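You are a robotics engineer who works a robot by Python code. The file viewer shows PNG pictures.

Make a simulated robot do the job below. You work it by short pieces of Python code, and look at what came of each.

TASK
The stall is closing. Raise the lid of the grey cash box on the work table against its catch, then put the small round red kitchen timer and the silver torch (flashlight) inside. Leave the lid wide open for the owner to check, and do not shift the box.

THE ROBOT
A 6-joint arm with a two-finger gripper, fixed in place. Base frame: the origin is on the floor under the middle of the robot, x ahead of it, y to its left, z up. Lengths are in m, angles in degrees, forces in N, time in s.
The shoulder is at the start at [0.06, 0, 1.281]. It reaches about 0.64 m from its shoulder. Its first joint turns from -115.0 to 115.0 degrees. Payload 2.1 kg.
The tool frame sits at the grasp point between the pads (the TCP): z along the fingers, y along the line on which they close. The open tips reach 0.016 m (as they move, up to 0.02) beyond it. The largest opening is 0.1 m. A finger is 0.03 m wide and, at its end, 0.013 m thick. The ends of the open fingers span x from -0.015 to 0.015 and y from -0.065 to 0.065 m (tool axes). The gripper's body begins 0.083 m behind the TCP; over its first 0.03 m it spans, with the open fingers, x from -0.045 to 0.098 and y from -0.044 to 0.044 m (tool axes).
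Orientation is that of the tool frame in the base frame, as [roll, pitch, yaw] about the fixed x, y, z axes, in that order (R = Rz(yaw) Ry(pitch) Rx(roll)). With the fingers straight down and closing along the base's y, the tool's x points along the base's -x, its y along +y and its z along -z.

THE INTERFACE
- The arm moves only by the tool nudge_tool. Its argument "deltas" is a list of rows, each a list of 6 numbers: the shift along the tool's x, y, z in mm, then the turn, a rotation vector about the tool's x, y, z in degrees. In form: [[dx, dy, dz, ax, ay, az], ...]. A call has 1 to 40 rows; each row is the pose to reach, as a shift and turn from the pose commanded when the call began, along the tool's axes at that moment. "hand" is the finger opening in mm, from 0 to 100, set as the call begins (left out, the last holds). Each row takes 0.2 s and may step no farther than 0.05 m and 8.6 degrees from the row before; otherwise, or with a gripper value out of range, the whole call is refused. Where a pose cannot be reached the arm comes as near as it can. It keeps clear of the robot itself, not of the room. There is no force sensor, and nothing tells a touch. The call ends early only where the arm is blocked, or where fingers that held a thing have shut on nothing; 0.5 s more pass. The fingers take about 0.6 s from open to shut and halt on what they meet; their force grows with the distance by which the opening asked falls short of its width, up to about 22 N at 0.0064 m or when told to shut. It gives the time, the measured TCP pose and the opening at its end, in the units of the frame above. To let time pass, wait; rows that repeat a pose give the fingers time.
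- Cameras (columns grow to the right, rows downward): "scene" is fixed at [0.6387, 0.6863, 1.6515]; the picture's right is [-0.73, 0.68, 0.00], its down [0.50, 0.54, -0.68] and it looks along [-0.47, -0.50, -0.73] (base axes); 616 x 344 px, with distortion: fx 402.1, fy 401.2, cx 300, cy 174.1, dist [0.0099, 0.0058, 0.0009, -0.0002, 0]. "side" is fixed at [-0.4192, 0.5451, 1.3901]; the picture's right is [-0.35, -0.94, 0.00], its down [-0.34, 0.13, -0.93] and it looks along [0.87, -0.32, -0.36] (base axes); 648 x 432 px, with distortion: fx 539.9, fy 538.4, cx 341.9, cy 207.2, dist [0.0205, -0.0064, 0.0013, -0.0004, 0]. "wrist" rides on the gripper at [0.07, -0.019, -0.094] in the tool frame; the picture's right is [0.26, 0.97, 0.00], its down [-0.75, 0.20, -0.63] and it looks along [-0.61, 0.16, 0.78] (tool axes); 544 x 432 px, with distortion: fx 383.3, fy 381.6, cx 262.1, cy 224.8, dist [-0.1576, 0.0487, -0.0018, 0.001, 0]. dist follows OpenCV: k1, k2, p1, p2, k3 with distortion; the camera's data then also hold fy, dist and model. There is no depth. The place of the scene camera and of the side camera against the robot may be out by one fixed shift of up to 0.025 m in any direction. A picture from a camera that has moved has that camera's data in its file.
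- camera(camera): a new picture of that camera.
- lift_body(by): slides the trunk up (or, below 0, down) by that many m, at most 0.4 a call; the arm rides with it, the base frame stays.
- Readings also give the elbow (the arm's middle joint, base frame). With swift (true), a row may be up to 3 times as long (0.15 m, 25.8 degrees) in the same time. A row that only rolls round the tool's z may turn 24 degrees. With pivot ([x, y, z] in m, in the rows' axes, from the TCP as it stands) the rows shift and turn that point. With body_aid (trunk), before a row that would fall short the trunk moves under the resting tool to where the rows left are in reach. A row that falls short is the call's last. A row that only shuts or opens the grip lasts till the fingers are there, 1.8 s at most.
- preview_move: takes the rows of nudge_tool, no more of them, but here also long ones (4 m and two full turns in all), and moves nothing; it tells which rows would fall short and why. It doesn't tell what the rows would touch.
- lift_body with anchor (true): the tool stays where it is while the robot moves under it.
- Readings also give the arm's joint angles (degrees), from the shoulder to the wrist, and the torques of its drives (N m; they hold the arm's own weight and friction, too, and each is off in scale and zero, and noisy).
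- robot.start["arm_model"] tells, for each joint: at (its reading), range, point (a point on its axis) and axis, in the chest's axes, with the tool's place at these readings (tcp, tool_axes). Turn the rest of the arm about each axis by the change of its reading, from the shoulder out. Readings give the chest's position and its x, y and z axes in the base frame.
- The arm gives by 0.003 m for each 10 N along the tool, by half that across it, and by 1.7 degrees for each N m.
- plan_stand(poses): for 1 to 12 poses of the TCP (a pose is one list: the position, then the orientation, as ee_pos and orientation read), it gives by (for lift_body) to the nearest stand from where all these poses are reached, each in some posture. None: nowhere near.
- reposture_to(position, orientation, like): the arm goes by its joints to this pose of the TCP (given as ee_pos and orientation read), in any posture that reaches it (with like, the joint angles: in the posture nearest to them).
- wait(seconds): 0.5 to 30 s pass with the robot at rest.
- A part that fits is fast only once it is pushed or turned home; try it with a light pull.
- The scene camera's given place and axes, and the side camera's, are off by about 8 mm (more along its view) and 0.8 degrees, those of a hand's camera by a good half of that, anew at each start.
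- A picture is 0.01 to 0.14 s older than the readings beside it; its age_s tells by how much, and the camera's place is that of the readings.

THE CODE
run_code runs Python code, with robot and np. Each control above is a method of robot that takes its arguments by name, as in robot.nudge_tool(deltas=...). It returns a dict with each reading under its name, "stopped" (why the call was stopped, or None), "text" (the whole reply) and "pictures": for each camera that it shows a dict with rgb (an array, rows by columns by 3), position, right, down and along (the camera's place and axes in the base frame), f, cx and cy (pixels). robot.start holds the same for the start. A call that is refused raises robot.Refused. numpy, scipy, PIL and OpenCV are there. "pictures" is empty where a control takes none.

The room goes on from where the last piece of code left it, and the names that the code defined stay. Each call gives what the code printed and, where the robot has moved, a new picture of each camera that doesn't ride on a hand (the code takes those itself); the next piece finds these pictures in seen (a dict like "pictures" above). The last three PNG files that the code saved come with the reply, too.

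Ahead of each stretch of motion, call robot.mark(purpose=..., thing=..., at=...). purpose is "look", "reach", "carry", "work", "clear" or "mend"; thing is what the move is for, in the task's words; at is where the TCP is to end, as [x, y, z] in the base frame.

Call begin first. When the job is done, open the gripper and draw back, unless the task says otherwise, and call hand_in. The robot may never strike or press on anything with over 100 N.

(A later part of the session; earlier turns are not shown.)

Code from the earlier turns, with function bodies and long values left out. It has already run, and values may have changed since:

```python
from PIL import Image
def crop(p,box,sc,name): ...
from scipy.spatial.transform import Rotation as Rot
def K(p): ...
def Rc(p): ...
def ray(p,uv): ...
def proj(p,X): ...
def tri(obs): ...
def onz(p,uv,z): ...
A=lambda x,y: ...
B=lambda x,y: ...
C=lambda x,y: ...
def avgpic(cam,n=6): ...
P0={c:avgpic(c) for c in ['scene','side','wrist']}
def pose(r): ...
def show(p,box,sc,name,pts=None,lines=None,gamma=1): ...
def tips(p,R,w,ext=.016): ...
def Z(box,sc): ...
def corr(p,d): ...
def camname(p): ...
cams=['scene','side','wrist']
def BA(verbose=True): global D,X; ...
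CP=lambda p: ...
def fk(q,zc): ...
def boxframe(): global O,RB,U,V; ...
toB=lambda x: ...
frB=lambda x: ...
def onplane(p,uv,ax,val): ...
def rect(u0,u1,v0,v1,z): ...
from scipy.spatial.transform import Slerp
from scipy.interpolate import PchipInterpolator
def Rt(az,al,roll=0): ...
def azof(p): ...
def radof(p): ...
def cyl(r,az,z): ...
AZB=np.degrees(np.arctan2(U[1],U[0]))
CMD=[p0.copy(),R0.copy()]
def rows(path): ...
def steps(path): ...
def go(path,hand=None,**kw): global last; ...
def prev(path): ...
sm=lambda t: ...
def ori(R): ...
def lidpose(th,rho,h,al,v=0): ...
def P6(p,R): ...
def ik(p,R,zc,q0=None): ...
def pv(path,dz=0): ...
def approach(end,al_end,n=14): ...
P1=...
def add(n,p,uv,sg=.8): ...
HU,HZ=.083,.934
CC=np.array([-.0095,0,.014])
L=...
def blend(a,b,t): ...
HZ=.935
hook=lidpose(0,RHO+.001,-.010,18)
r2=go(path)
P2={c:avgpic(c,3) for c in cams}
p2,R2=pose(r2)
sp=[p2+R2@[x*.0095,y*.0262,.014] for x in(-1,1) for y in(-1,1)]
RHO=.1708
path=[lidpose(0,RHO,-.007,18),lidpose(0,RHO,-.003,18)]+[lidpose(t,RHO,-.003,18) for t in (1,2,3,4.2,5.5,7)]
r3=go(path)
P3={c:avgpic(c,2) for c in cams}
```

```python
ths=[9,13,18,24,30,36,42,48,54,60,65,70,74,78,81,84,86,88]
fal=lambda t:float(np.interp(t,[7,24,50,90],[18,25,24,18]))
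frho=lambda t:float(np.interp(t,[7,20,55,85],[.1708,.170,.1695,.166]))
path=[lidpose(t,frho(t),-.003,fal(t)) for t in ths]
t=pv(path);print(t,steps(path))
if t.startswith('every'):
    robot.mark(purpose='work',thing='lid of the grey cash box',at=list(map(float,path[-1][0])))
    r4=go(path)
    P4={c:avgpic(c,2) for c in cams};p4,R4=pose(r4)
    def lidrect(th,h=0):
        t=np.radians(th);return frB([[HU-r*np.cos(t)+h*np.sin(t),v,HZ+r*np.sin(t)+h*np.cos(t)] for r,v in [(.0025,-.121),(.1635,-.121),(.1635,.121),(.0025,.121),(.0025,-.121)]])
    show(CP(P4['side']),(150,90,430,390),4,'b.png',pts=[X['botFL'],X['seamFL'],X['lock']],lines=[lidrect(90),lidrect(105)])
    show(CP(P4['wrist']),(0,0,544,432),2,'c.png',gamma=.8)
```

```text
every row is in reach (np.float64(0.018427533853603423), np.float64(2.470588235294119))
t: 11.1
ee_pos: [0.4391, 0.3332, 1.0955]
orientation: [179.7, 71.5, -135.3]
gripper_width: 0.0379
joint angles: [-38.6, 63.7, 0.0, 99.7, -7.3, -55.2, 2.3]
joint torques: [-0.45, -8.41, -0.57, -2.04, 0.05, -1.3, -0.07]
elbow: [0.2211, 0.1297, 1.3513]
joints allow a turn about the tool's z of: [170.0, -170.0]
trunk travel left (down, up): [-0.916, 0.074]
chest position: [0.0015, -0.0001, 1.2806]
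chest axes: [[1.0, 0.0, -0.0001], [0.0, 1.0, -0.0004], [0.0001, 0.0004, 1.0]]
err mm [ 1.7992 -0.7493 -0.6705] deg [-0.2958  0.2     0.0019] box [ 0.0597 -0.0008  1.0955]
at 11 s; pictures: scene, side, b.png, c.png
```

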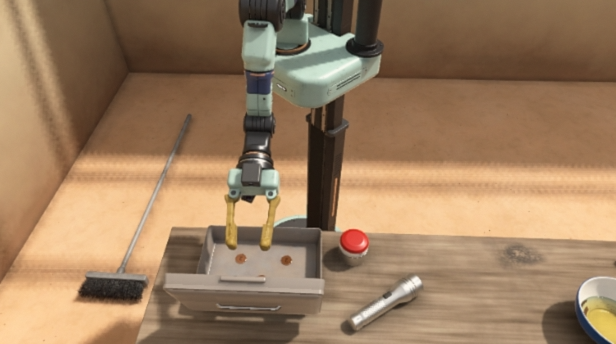

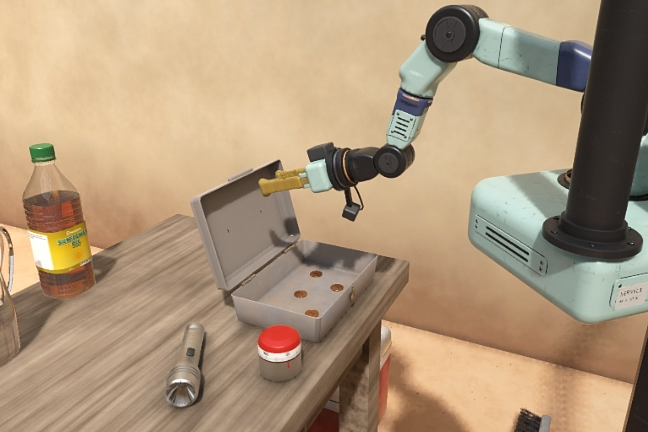

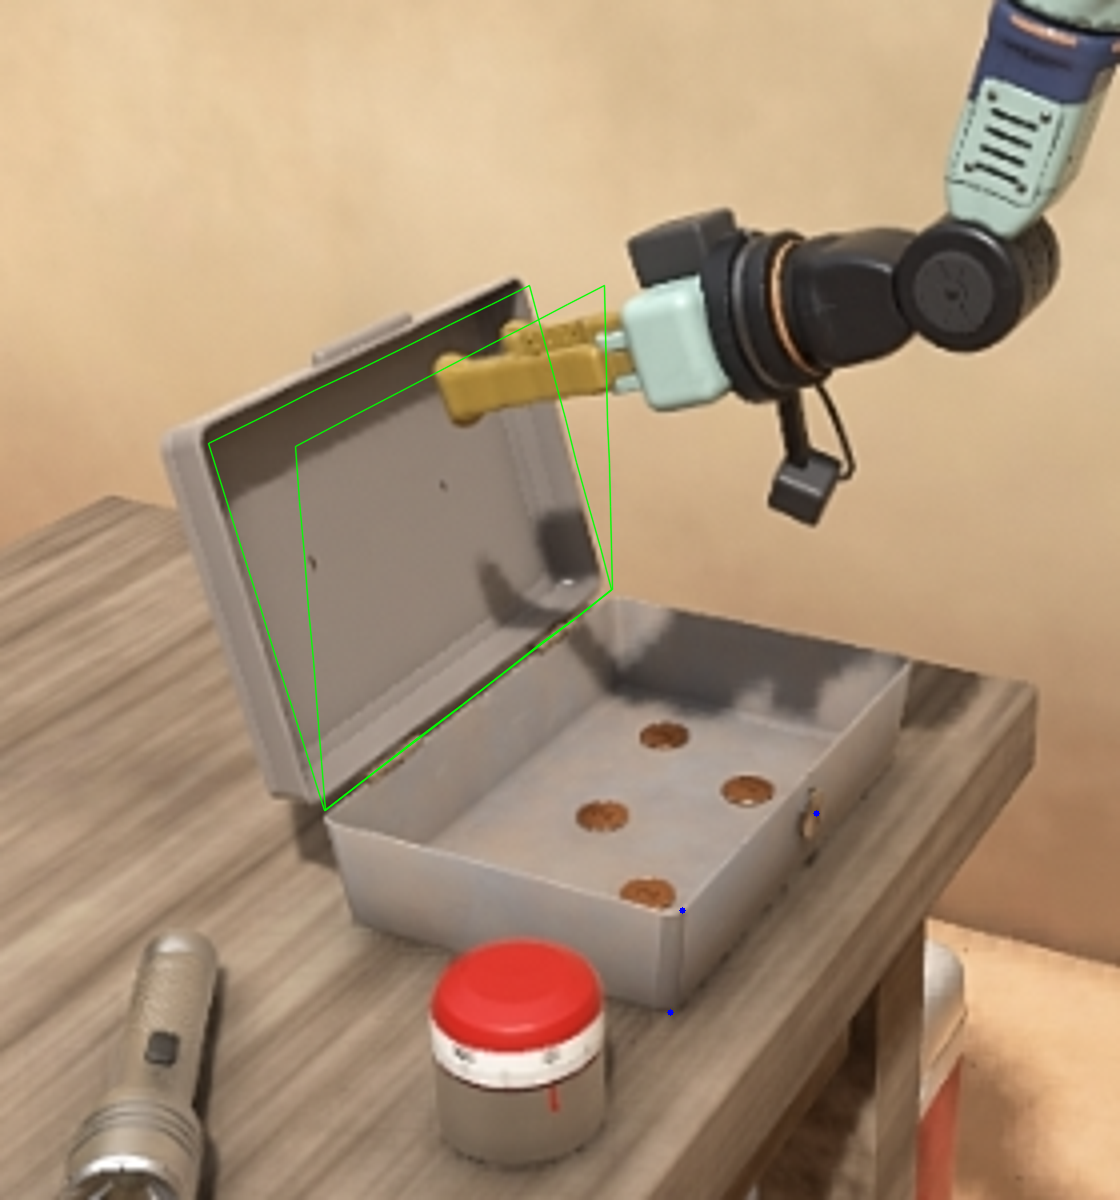

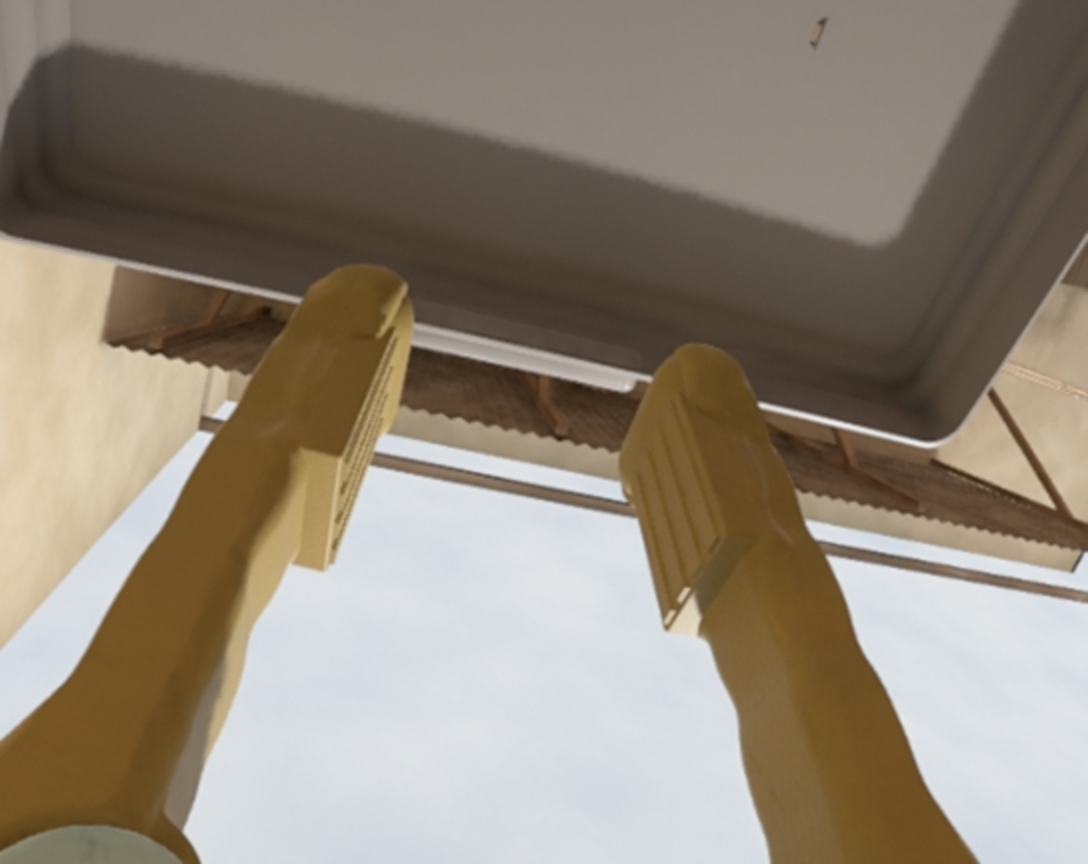

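```python
ZT=.879
P4={c:avgpic(c,5) for c in cams}
zs=Z((150,90),4)
for uv in [(664,737),(747,790),(602,816),(648,893)]: print('coin',onplane(P4['side'],zs(*uv),2,ZT+.004))
print(toB(tri([(CP(P4['side']),zs(747,790)),(CP(P4['scene']),np.array([240.5,258.3]))])[0]),toB(tri([(CP(P4['side']),zs(648,893)),(CP(P4['scene']),np.array([286.3,259.8]))])[0]))
def circ(c,r,z): 
    a=np.linspace(0,2*np.pi,25);return np.c_[c[0]+r*np.cos(a),c[1]+r*np.sin(a),np.full(25,z)]
TM=X['timer top'].copy()
Lt=[circ(TM,.0295,ZT),circ(TM,.0295,.911),circ(TM,.0295,.926),circ(TM,.02,.94)]
ta,he=X['tail'].copy(),X['head'].copy()
def ring(c,ax,r):
    ax=ax/np.linalg.norm(ax);e=np.cross(ax,[0,0,1]);e/=np.linalg.norm(e);f=np.cross(ax,e);a=np.linspace(0,2*np.pi,25)
    return c+r*(np.outer(np.cos(a),e)+np.outer(np.sin(a),f))
Lt+=[ring(ta+(he-ta)*t,he-ta,r) for t,r in [(0,.015),(.3,.015),(.55,.015),(.8,.022),(1,.022)]]
show(CP(P4['scene']),(325,220,435,340),10,'a.png',lines=Lt)
show(CP(P4['side']),(155,310,315,415),9,'b.png',lines=Lt)
a=np.asarray(P0['side']['rgb']);b=np.asarray(P4['side']['rgb'])
Image.fromarray(np.vstack([a[285:350,225:385],b[285:350,225:385]]).astype(np.uint8)).resize((1280,1040),Image.BICUBIC).save('c.png')
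print(radof(TM),azof(TM),[ (round(t,2),round(radof(ta+(he-ta)*t),4)) for t in np.linspace(.3,.8,6)],np.linalg.norm(he-ta))
```

```text
coin [ 0.0339 -0.0827  0.883 ]
coin [-0.0257 -0.0535  0.883 ]
coin [ 0.0241 -0.0035  0.883 ]
coin [-0.0257  0.0444  0.883 ]
[-0.0277 -0.0501  0.8855] [-0.0282  0.0494  0.8864]
0.4236204606105434 67.42127411672462 [(np.float64(0.3), np.float64(0.5637)), (np.float64(0.4), np.float64(0.5603)), (np.float64(0.5), np.float64(0.5573)), (np.float64(0.6), np.float64(0.5548)), (np.float64(0.7), np.float64(0.5527)), (np.float64(0.8), np.float64(0.5511))] 0.1639797060314933
at 11 s; pictures: a.png, b.png, c.png
```

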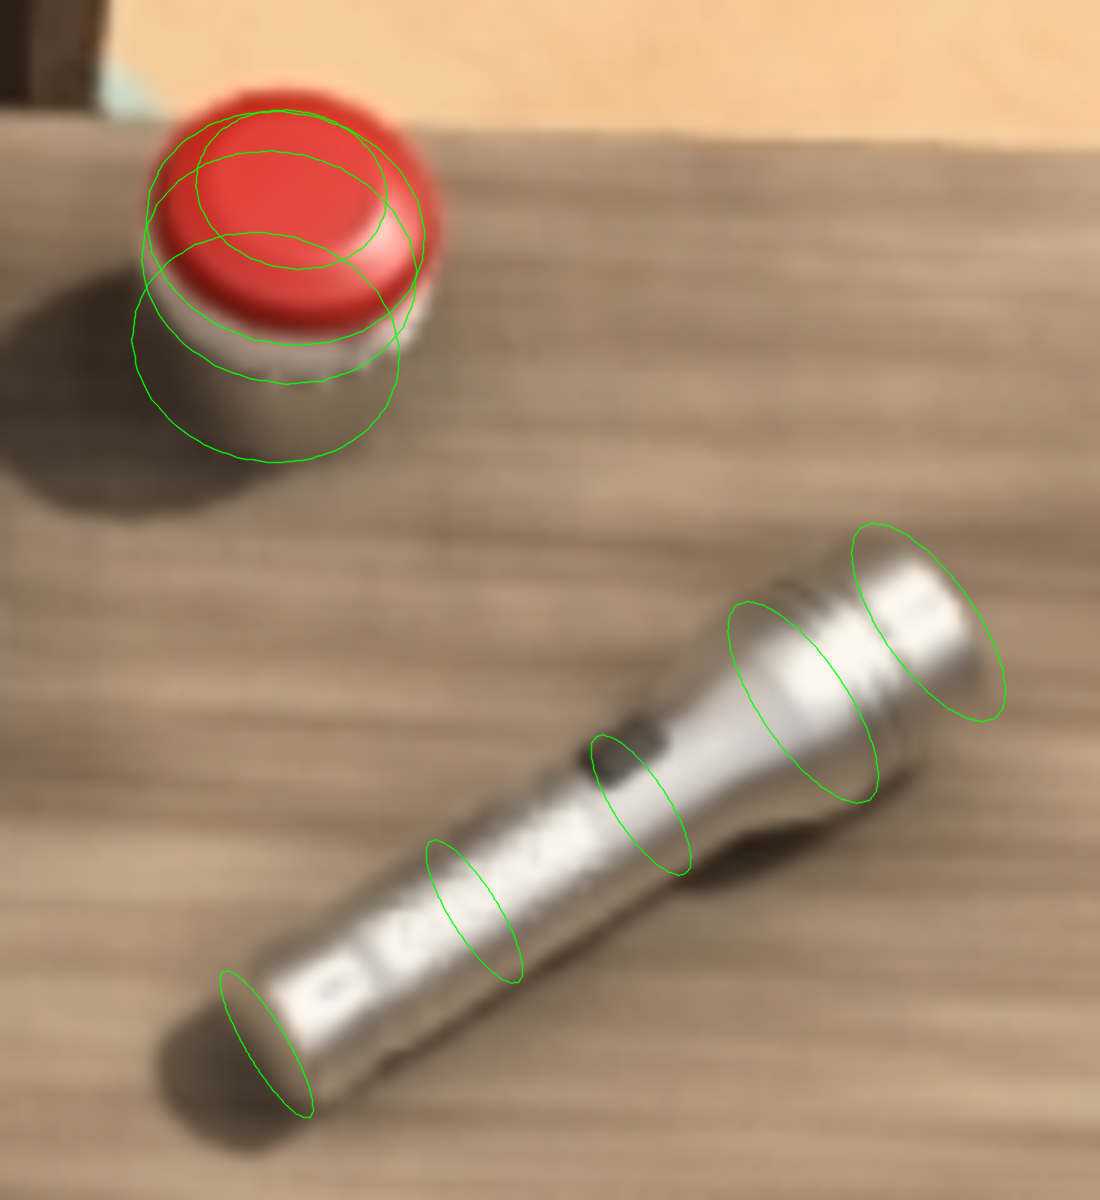

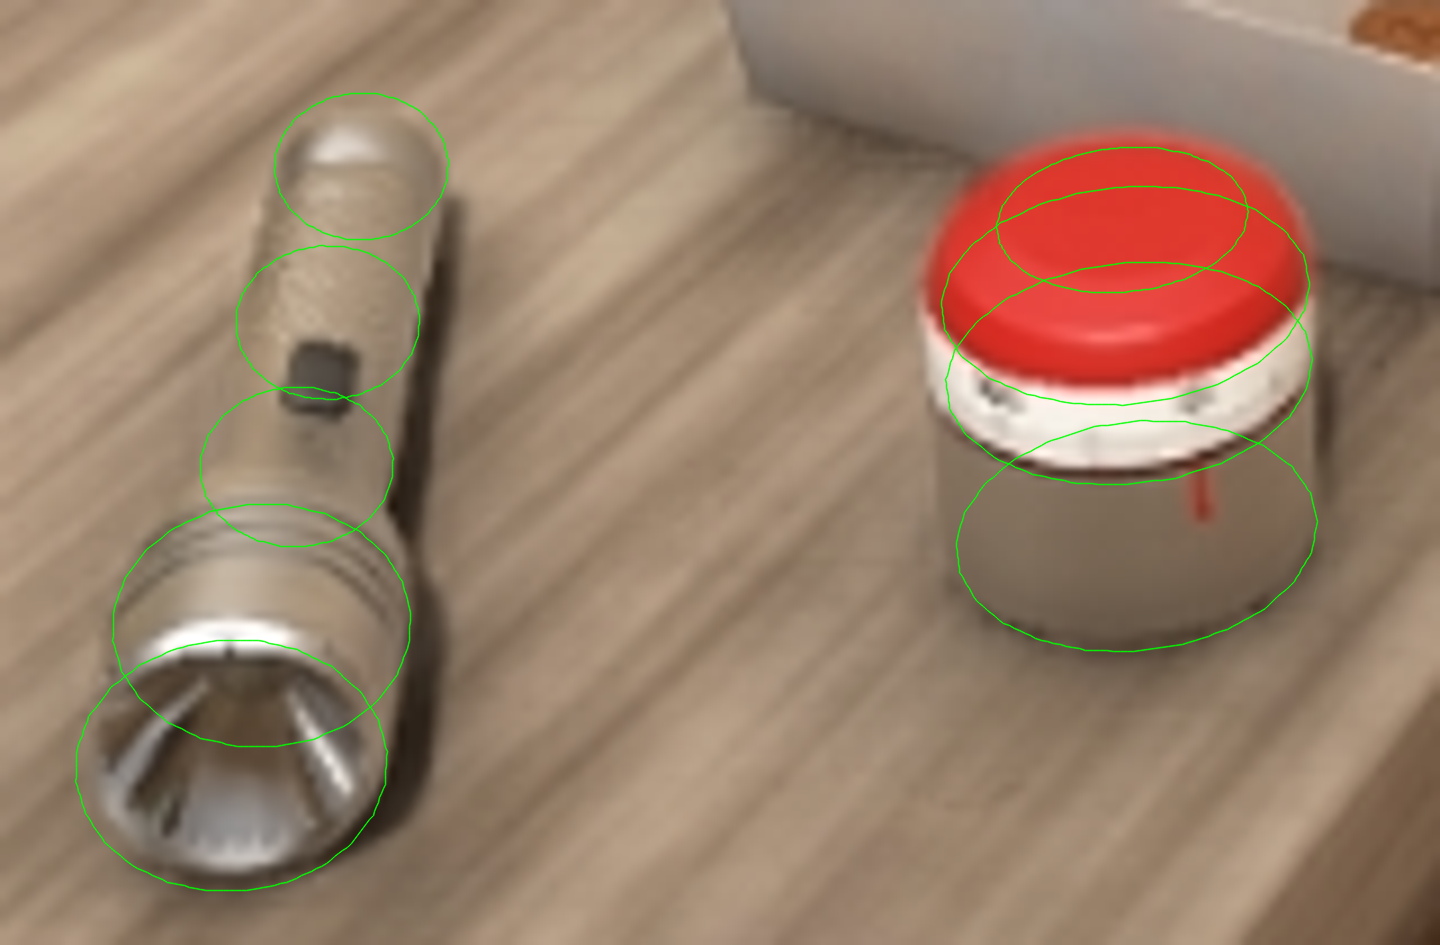

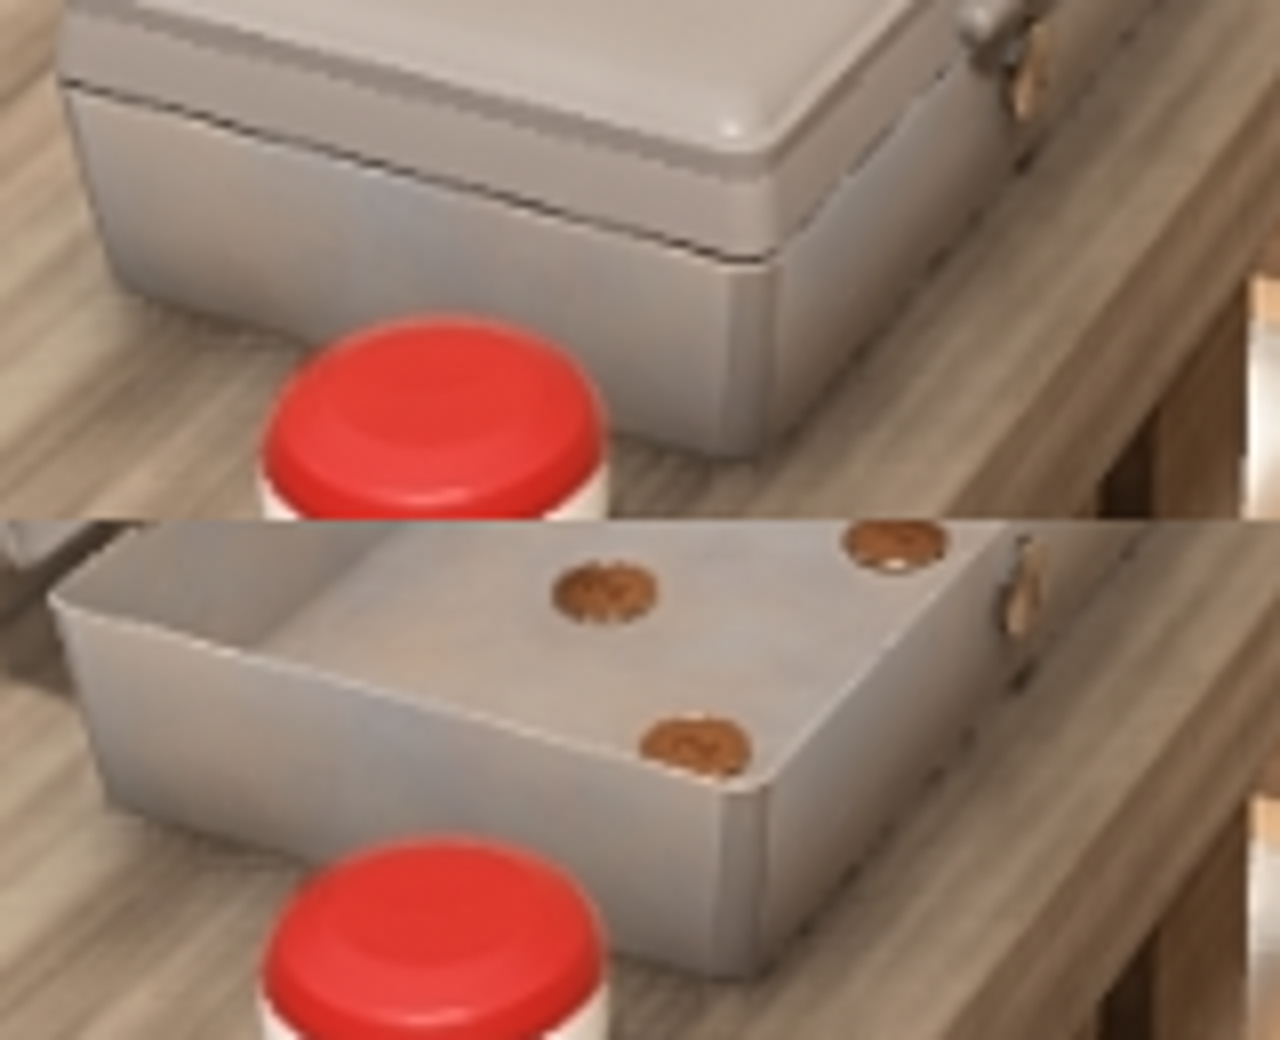

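```python
TM=X['timer top']+[0,.002,0]
over=np.array([TM[0],TM[1],1.114])
pa=CMD[0].copy();n=10;path=[]
for i in range(1,n+1):
    t=sm(i/n);az=azof(pa)+(azof(over)-azof(pa))*t
    path.append((cyl(radof(pa)+(radof(over)-radof(pa))*t,az,pa[2]+(over[2]-pa[2])*t),Rt(az+(AZB-azof(pa))*(1-sm(t/.35)),18+50*t)))
t=pv(path);print(t,steps(path))
if t.startswith('every') and steps(path)[1]<8.6:
    robot.mark(purpose='reach',thing='small round red kitchen timer',at=[float(TM[0]),float(TM[1]),.914])
    r5=go(path,hand=84)
    P5={c:avgpic(c,3) for c in cams};p5,R5=pose(r5)
    Lt=[circ(TM,.031,ZT),circ(TM,.031,.929),circ(TM,.02,.941)]+[ring(ta+(he-ta)*t,he-ta,r) for t,r in [(0,.015),(.55,.015),(1,.022)]]+[rect(-.0805,.0805,-.121,.121,.935)[2:]]
    show(CP(P5['wrist']),(0,0,544,432),2.5,'c.png',lines=Lt)
```

```text
every row is in reach (np.float64(0.03359214231551663), np.float64(8.338176783498037))
t: 13.6
ee_pos: [0.2228, 0.3899, 1.1134]
orientation: [-179.9, 21.9, -112.2]
gripper_width: 0.0842
joint angles: [-67.2, 41.6, 0.0, 88.5, 0.2, 28.1, -0.7]
joint torques: [0.1, -7.59, -0.39, -2.8, 0.02, -0.43, -0.04]
elbow: [0.1241, 0.1534, 1.4231]
joints allow a turn about the tool's z of: [170.0, -170.0]
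trunk travel left (down, up): [-0.916, 0.074]
chest position: [0.0014, -0.0003, 1.2806]
chest axes: [[1.0, 0.0, 0.0], [0.0, 1.0, -0.0002], [0.0, 0.0002, 1.0]]
err mm [-2.7517 -1.0099 -0.6   ] deg [-0.0029  0.0998 -0.2554] box [-0.0545  0.1915  1.1134]
at 14 s; pictures: scene, side, c.png
```

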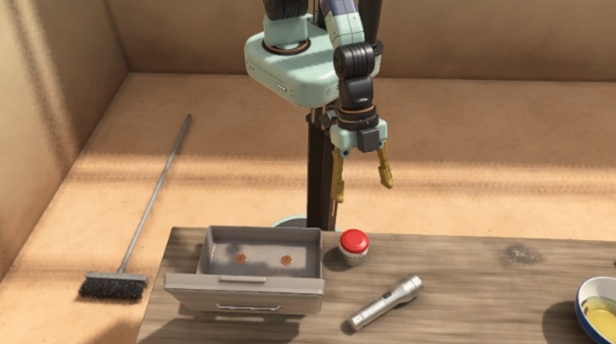

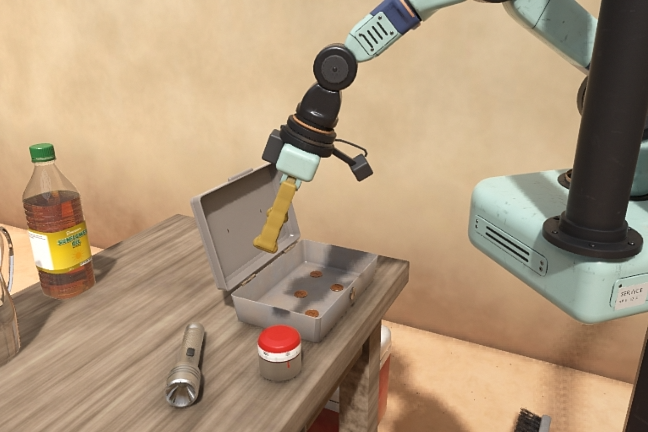

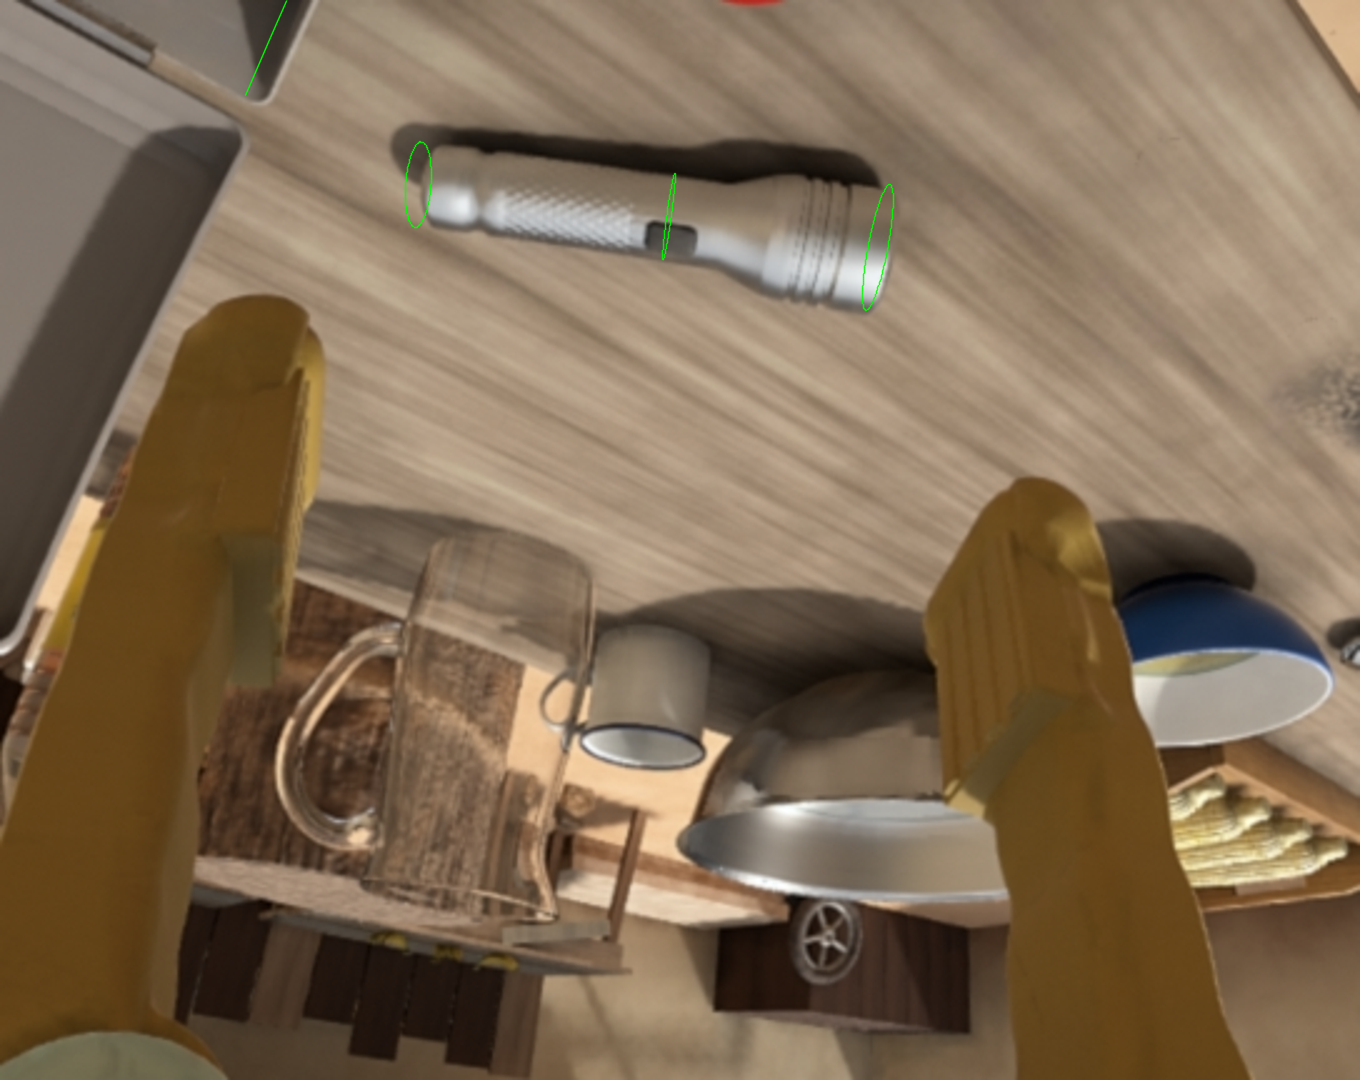

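```python
robot.mark(purpose='reach',thing='small round red kitchen timer',at=[float(TM[0]),float(TM[1]),.914])
r6=robot.lift_body(by=-.2);print(r6['text'])
CMD[0]=CMD[0]-[0,0,.2]
P6={c:avgpic(c,3) for c in cams};p6,R6=pose(r6)
show(CP(P6['wrist']),(0,0,544,432),2.5,'c.png',lines=Lt)
show(CP(P6['scene']),(280,150,430,300),7,'a.png',pts=[p6])
show(CP(P6['side']),(210,260,380,400),7,'b.png',pts=[p6])
```

```text
t: 16.6
ee_pos: [0.2231, 0.3896, 0.9139]
orientation: [-179.9, 21.9, -112.3]
gripper_width: 0.0842
joint angles: [-67.2, 41.4, 0.0, 88.4, 0.3, 28.4, -0.7]
joint torques: [-0.3, -7.41, -0.4, -2.79, -0.03, -0.57, -0.05]
elbow: [0.1261, 0.1577, 1.2236]
trunk travel left (down, up): [-0.716, 0.274]
chest position: [-0.0002, -0.0005, 1.0809]
chest axes: [[1.0, 0.0, 0.0001], [0.0, 1.0, -0.0002], [-0.0001, 0.0002, 1.0]]
at 17 s; pictures: scene, side, c.png, a.png, b.png
```

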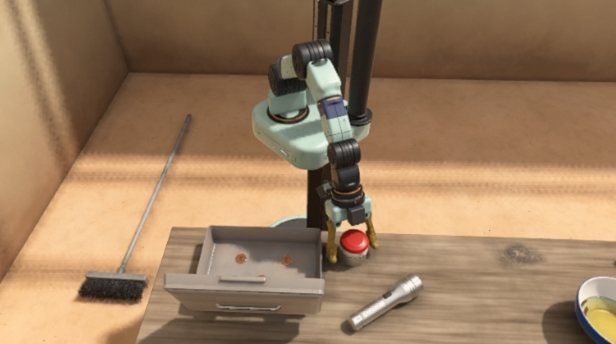

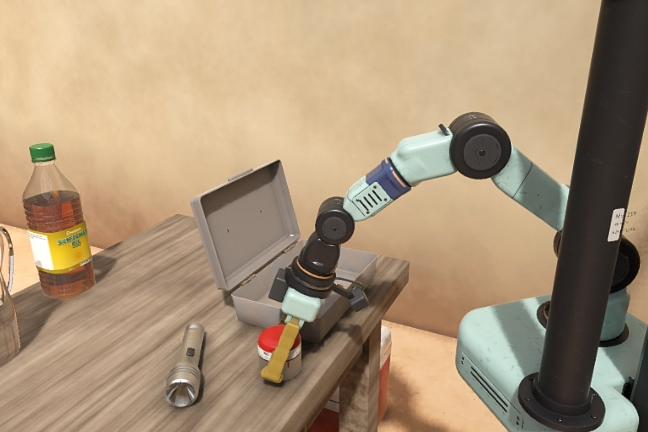

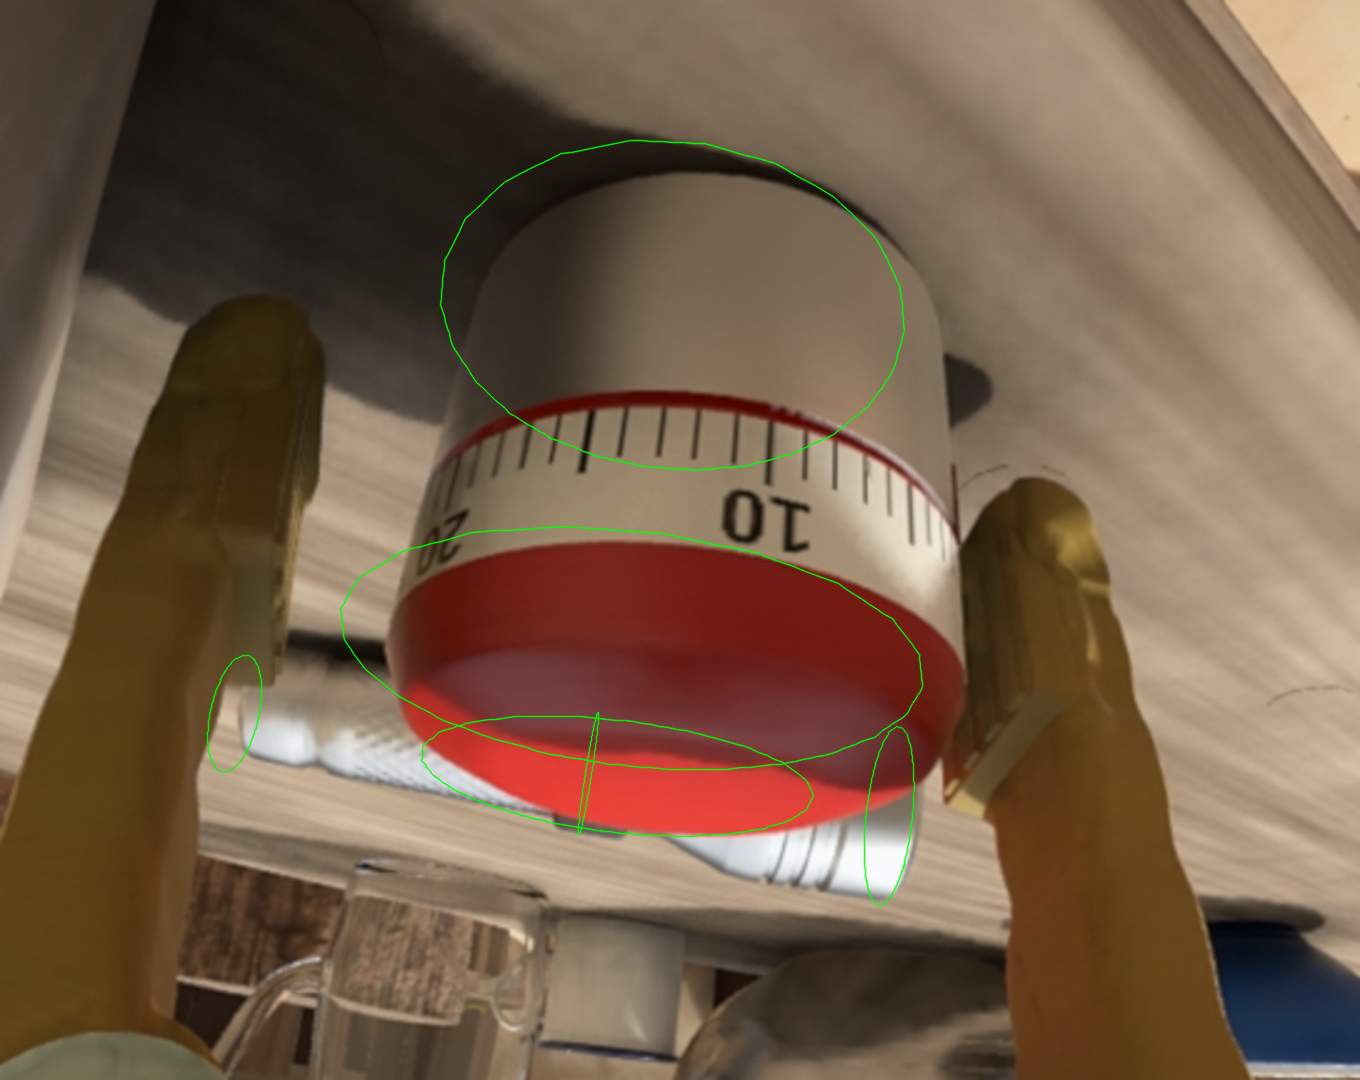

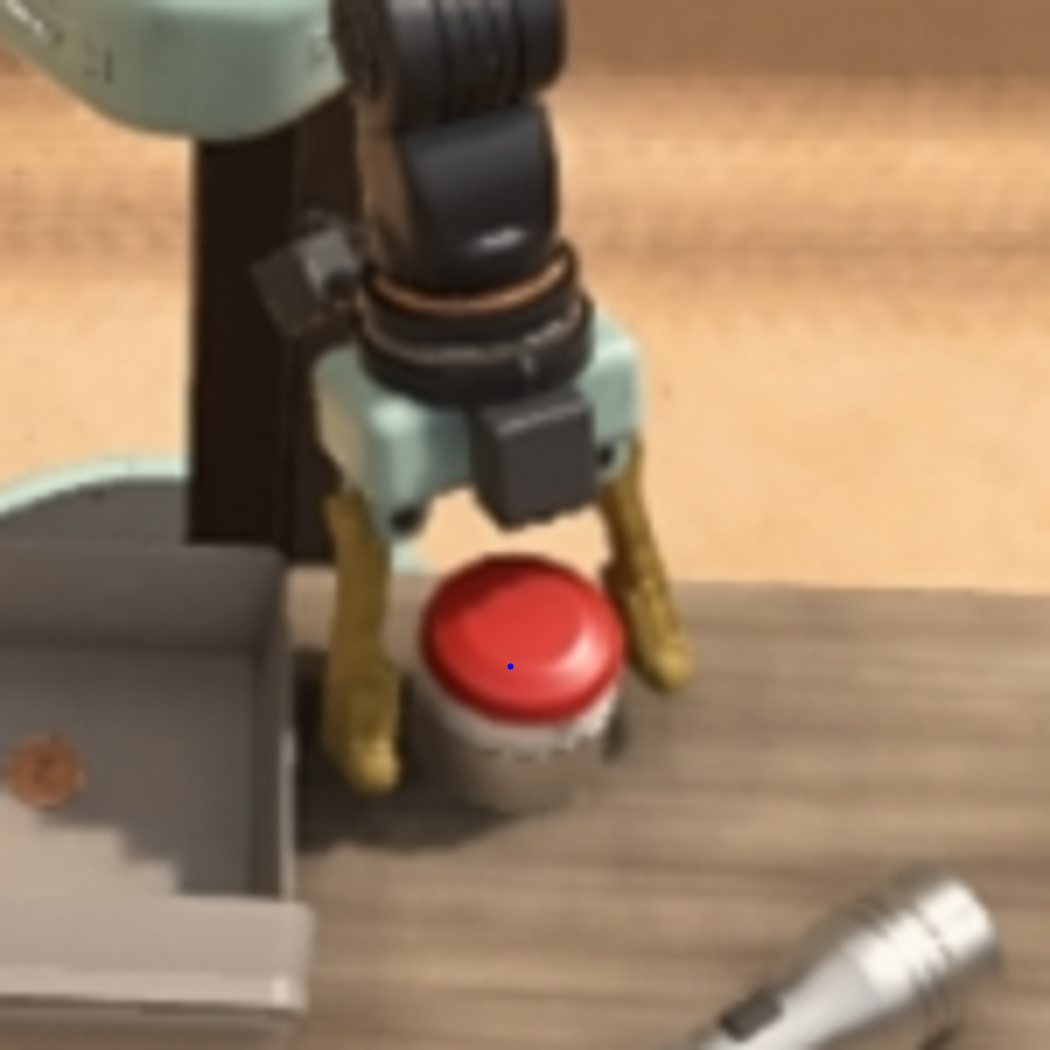

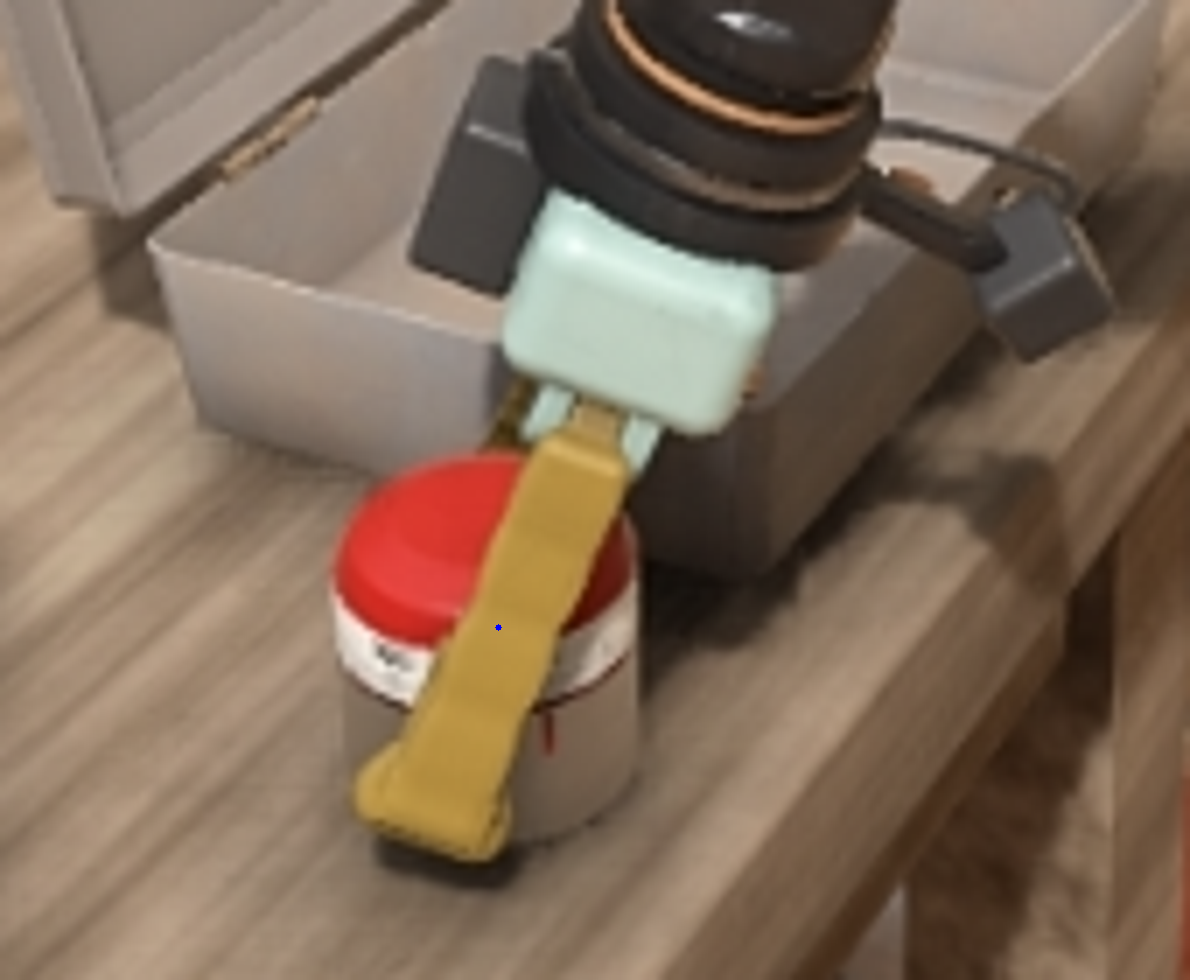

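```python
g=(CMD[0]+CMD[1]@[0,.0035,0]+[0,0,-.001],CMD[1])
r7=go([g,g,g],hand=0)
P7={'wrist':avgpic('wrist',2)};p7,R7=pose(r7)
show(CP(P7['wrist']),(0,0,544,432),2,'c.png')
def spline(keys,n):
    # keys: list of (time fraction, pos, az, al, roll)
    T=[k[0] for k in keys];Y=np.array([np.r_[k[1],k[2:]] for k in keys]);f=PchipInterpolator(T,Y)
    ease=lambda t:.5*t+.5*sm(t)
    return [(y[:3],Rt(*y[3:])) for y in f([ease(i/n) for i in range(1,n+1)])]
g0=CMD[0].copy();az0=azof(over)
pl=frB([.028,.057,.9175]);azp=azof(pl)
keys=[(0,g0,az0,68,0),(.33,g0+[.002,-.001,.072],az0,68,0),(.65,(g0+pl)/2+[0,0,.095],(az0+azp)/2,68,0),(1,pl+[0,0,.07],azp,68,0)]
carry=spline(keys,12)
for p,R in carry: print(toB(p))
print(pv(carry+[(pl,Rt(azp,68))]),steps(carry),azp,radof(pl))
```

```text
t: 17.7
ee_pos: [0.2194, 0.3906, 0.9134]
orientation: [-179.9, 21.8, -112.4]
gripper_width: 0.0624
joint angles: [-67.8, 41.4, 0.0, 88.7, -0.3, 28.0, 0.4]
joint torques: [-0.19, -7.72, -0.53, -3.15, 0.07, -0.53, -0.09]
elbow: [0.1219, 0.154, 1.2237]
joints allow a turn about the tool's z of: [170.0, -170.0]
trunk travel left (down, up): [-0.716, 0.274]
chest position: [0.0, -0.0005, 1.0809]
chest axes: [[1.0, -0.0001, -0.0001], [0.0001, 1.0, -0.0002], [0.0001, 0.0002, 1.0]]
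err mm [-3.3177 -1.3477  0.4   ] deg [ 0.0719  0.1999 -0.0701] box [-0.0564  0.1944  0.9134]
[-0.0531  0.1956  0.9275]
[-0.053   0.1954  0.9456]
[-0.0528  0.1949  0.9644]
[-0.0525  0.194   0.9807]
[-0.0491  0.1878  0.9926]
[-0.0355  0.165   1.0031]
[-0.0189  0.137   1.0095]
[-0.0061  0.1154  1.0098]
[0.0048 0.0967 1.0066]
[0.0144 0.0804 1.001 ]
[0.0222 0.0669 0.9941]
[0.028  0.057  0.9875]
every row is in reach (np.float64(0.03315253797287063), np.float64(4.055916140201572)) 48.270276537611 0.4725470406857378
at 18 s; pictures: scene, side, c.png
```

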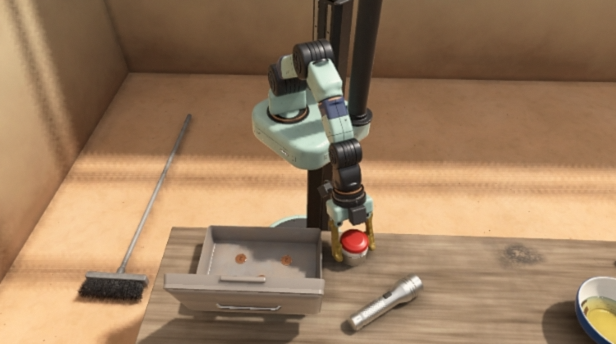

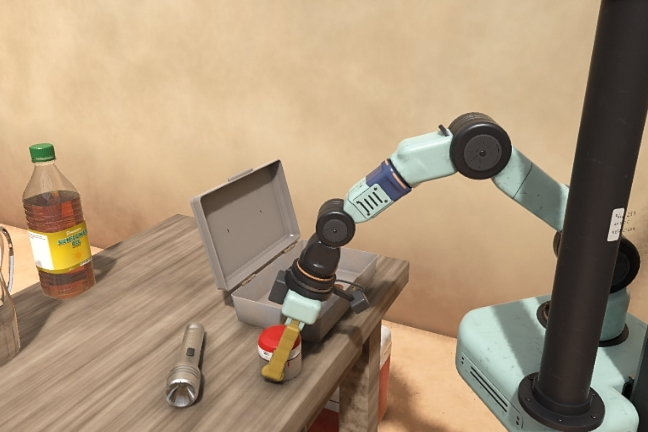

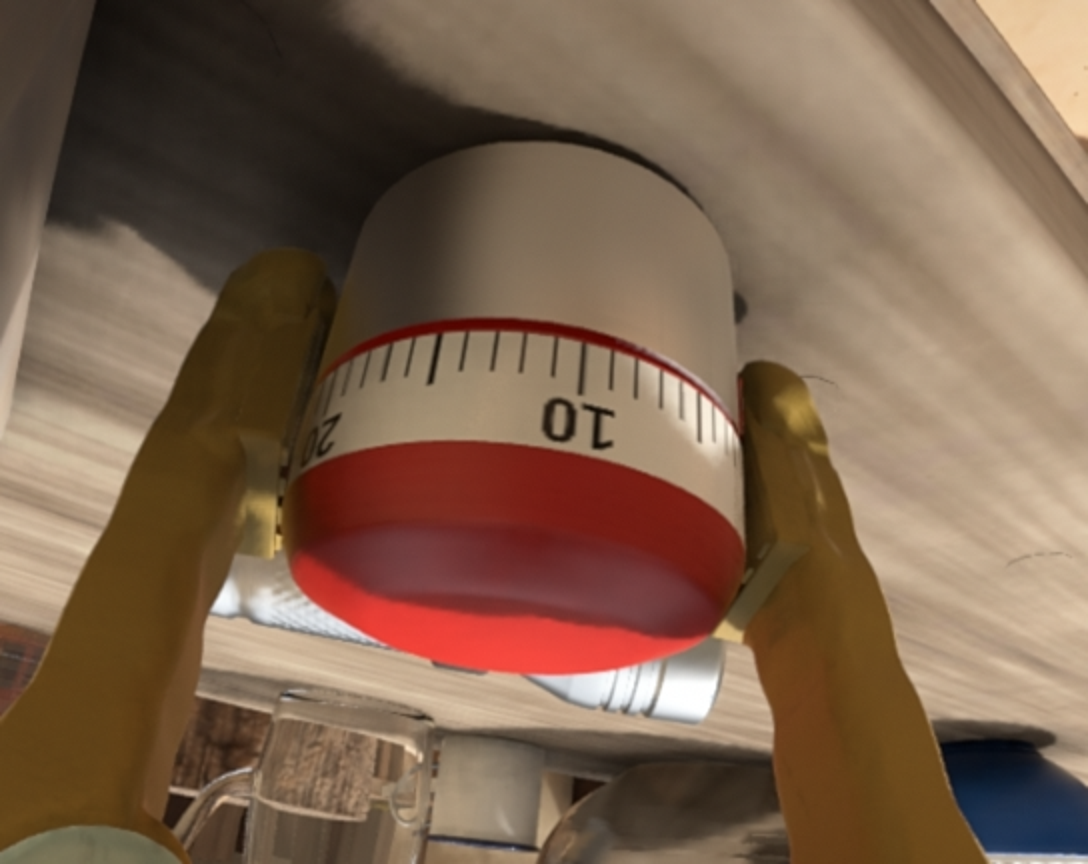

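```python
robot.mark(purpose='carry',thing='small round red kitchen timer',at=list(map(float,pl)))
r8=go(carry)
P8={c:avgpic(c,2) for c in cams};p8,R8=pose(r8)
Lb=[rect(-.0795,.0815,-.121,.121,.935)[1:4],rect(-.074,.075,-.114,.114,.883)[1:4],circ(pl,.031,.883)]
show(CP(P8['wrist']),(0,0,544,432),2.5,'c.png',lines=Lb,gamma=.7)
show(CP(P8['scene']),(160,150,360,330),6,'a.png',lines=[rect(-.0795,.0815,-.121,.121,.935),rect(-.074,.075,-.114,.114,.883),circ(pl,.031,.883)])
```

```text
t: 20.7
ee_pos: [0.3781, 0.3499, 0.9852]
orientation: [179.8, 21.9, -131.6]
gripper_width: 0.0624
joint angles: [-47.4, 49.9, 0.0, 50.9, 0.7, 57.3, -1.2]
joint torques: [-0.74, -10.09, -0.55, -3.56, -0.11, -0.68, 0.0]
elbow: [0.1854, 0.1357, 1.1972]
joints allow a turn about the tool's z of: [170.0, -170.0]
trunk travel left (down, up): [-0.716, 0.274]
chest position: [0.0, -0.0001, 1.0809]
chest axes: [[1.0, 0.0, -0.0002], [0.0, 1.0, -0.0006], [0.0002, 0.0006, 1.0]]
err mm [ 0.0255 -3.0567 -2.3   ] deg [-0.2485  0.1002 -0.1201] box [0.028  0.0539 0.9852]
at 21 s; pictures: scene, side, c.png, a.png
```

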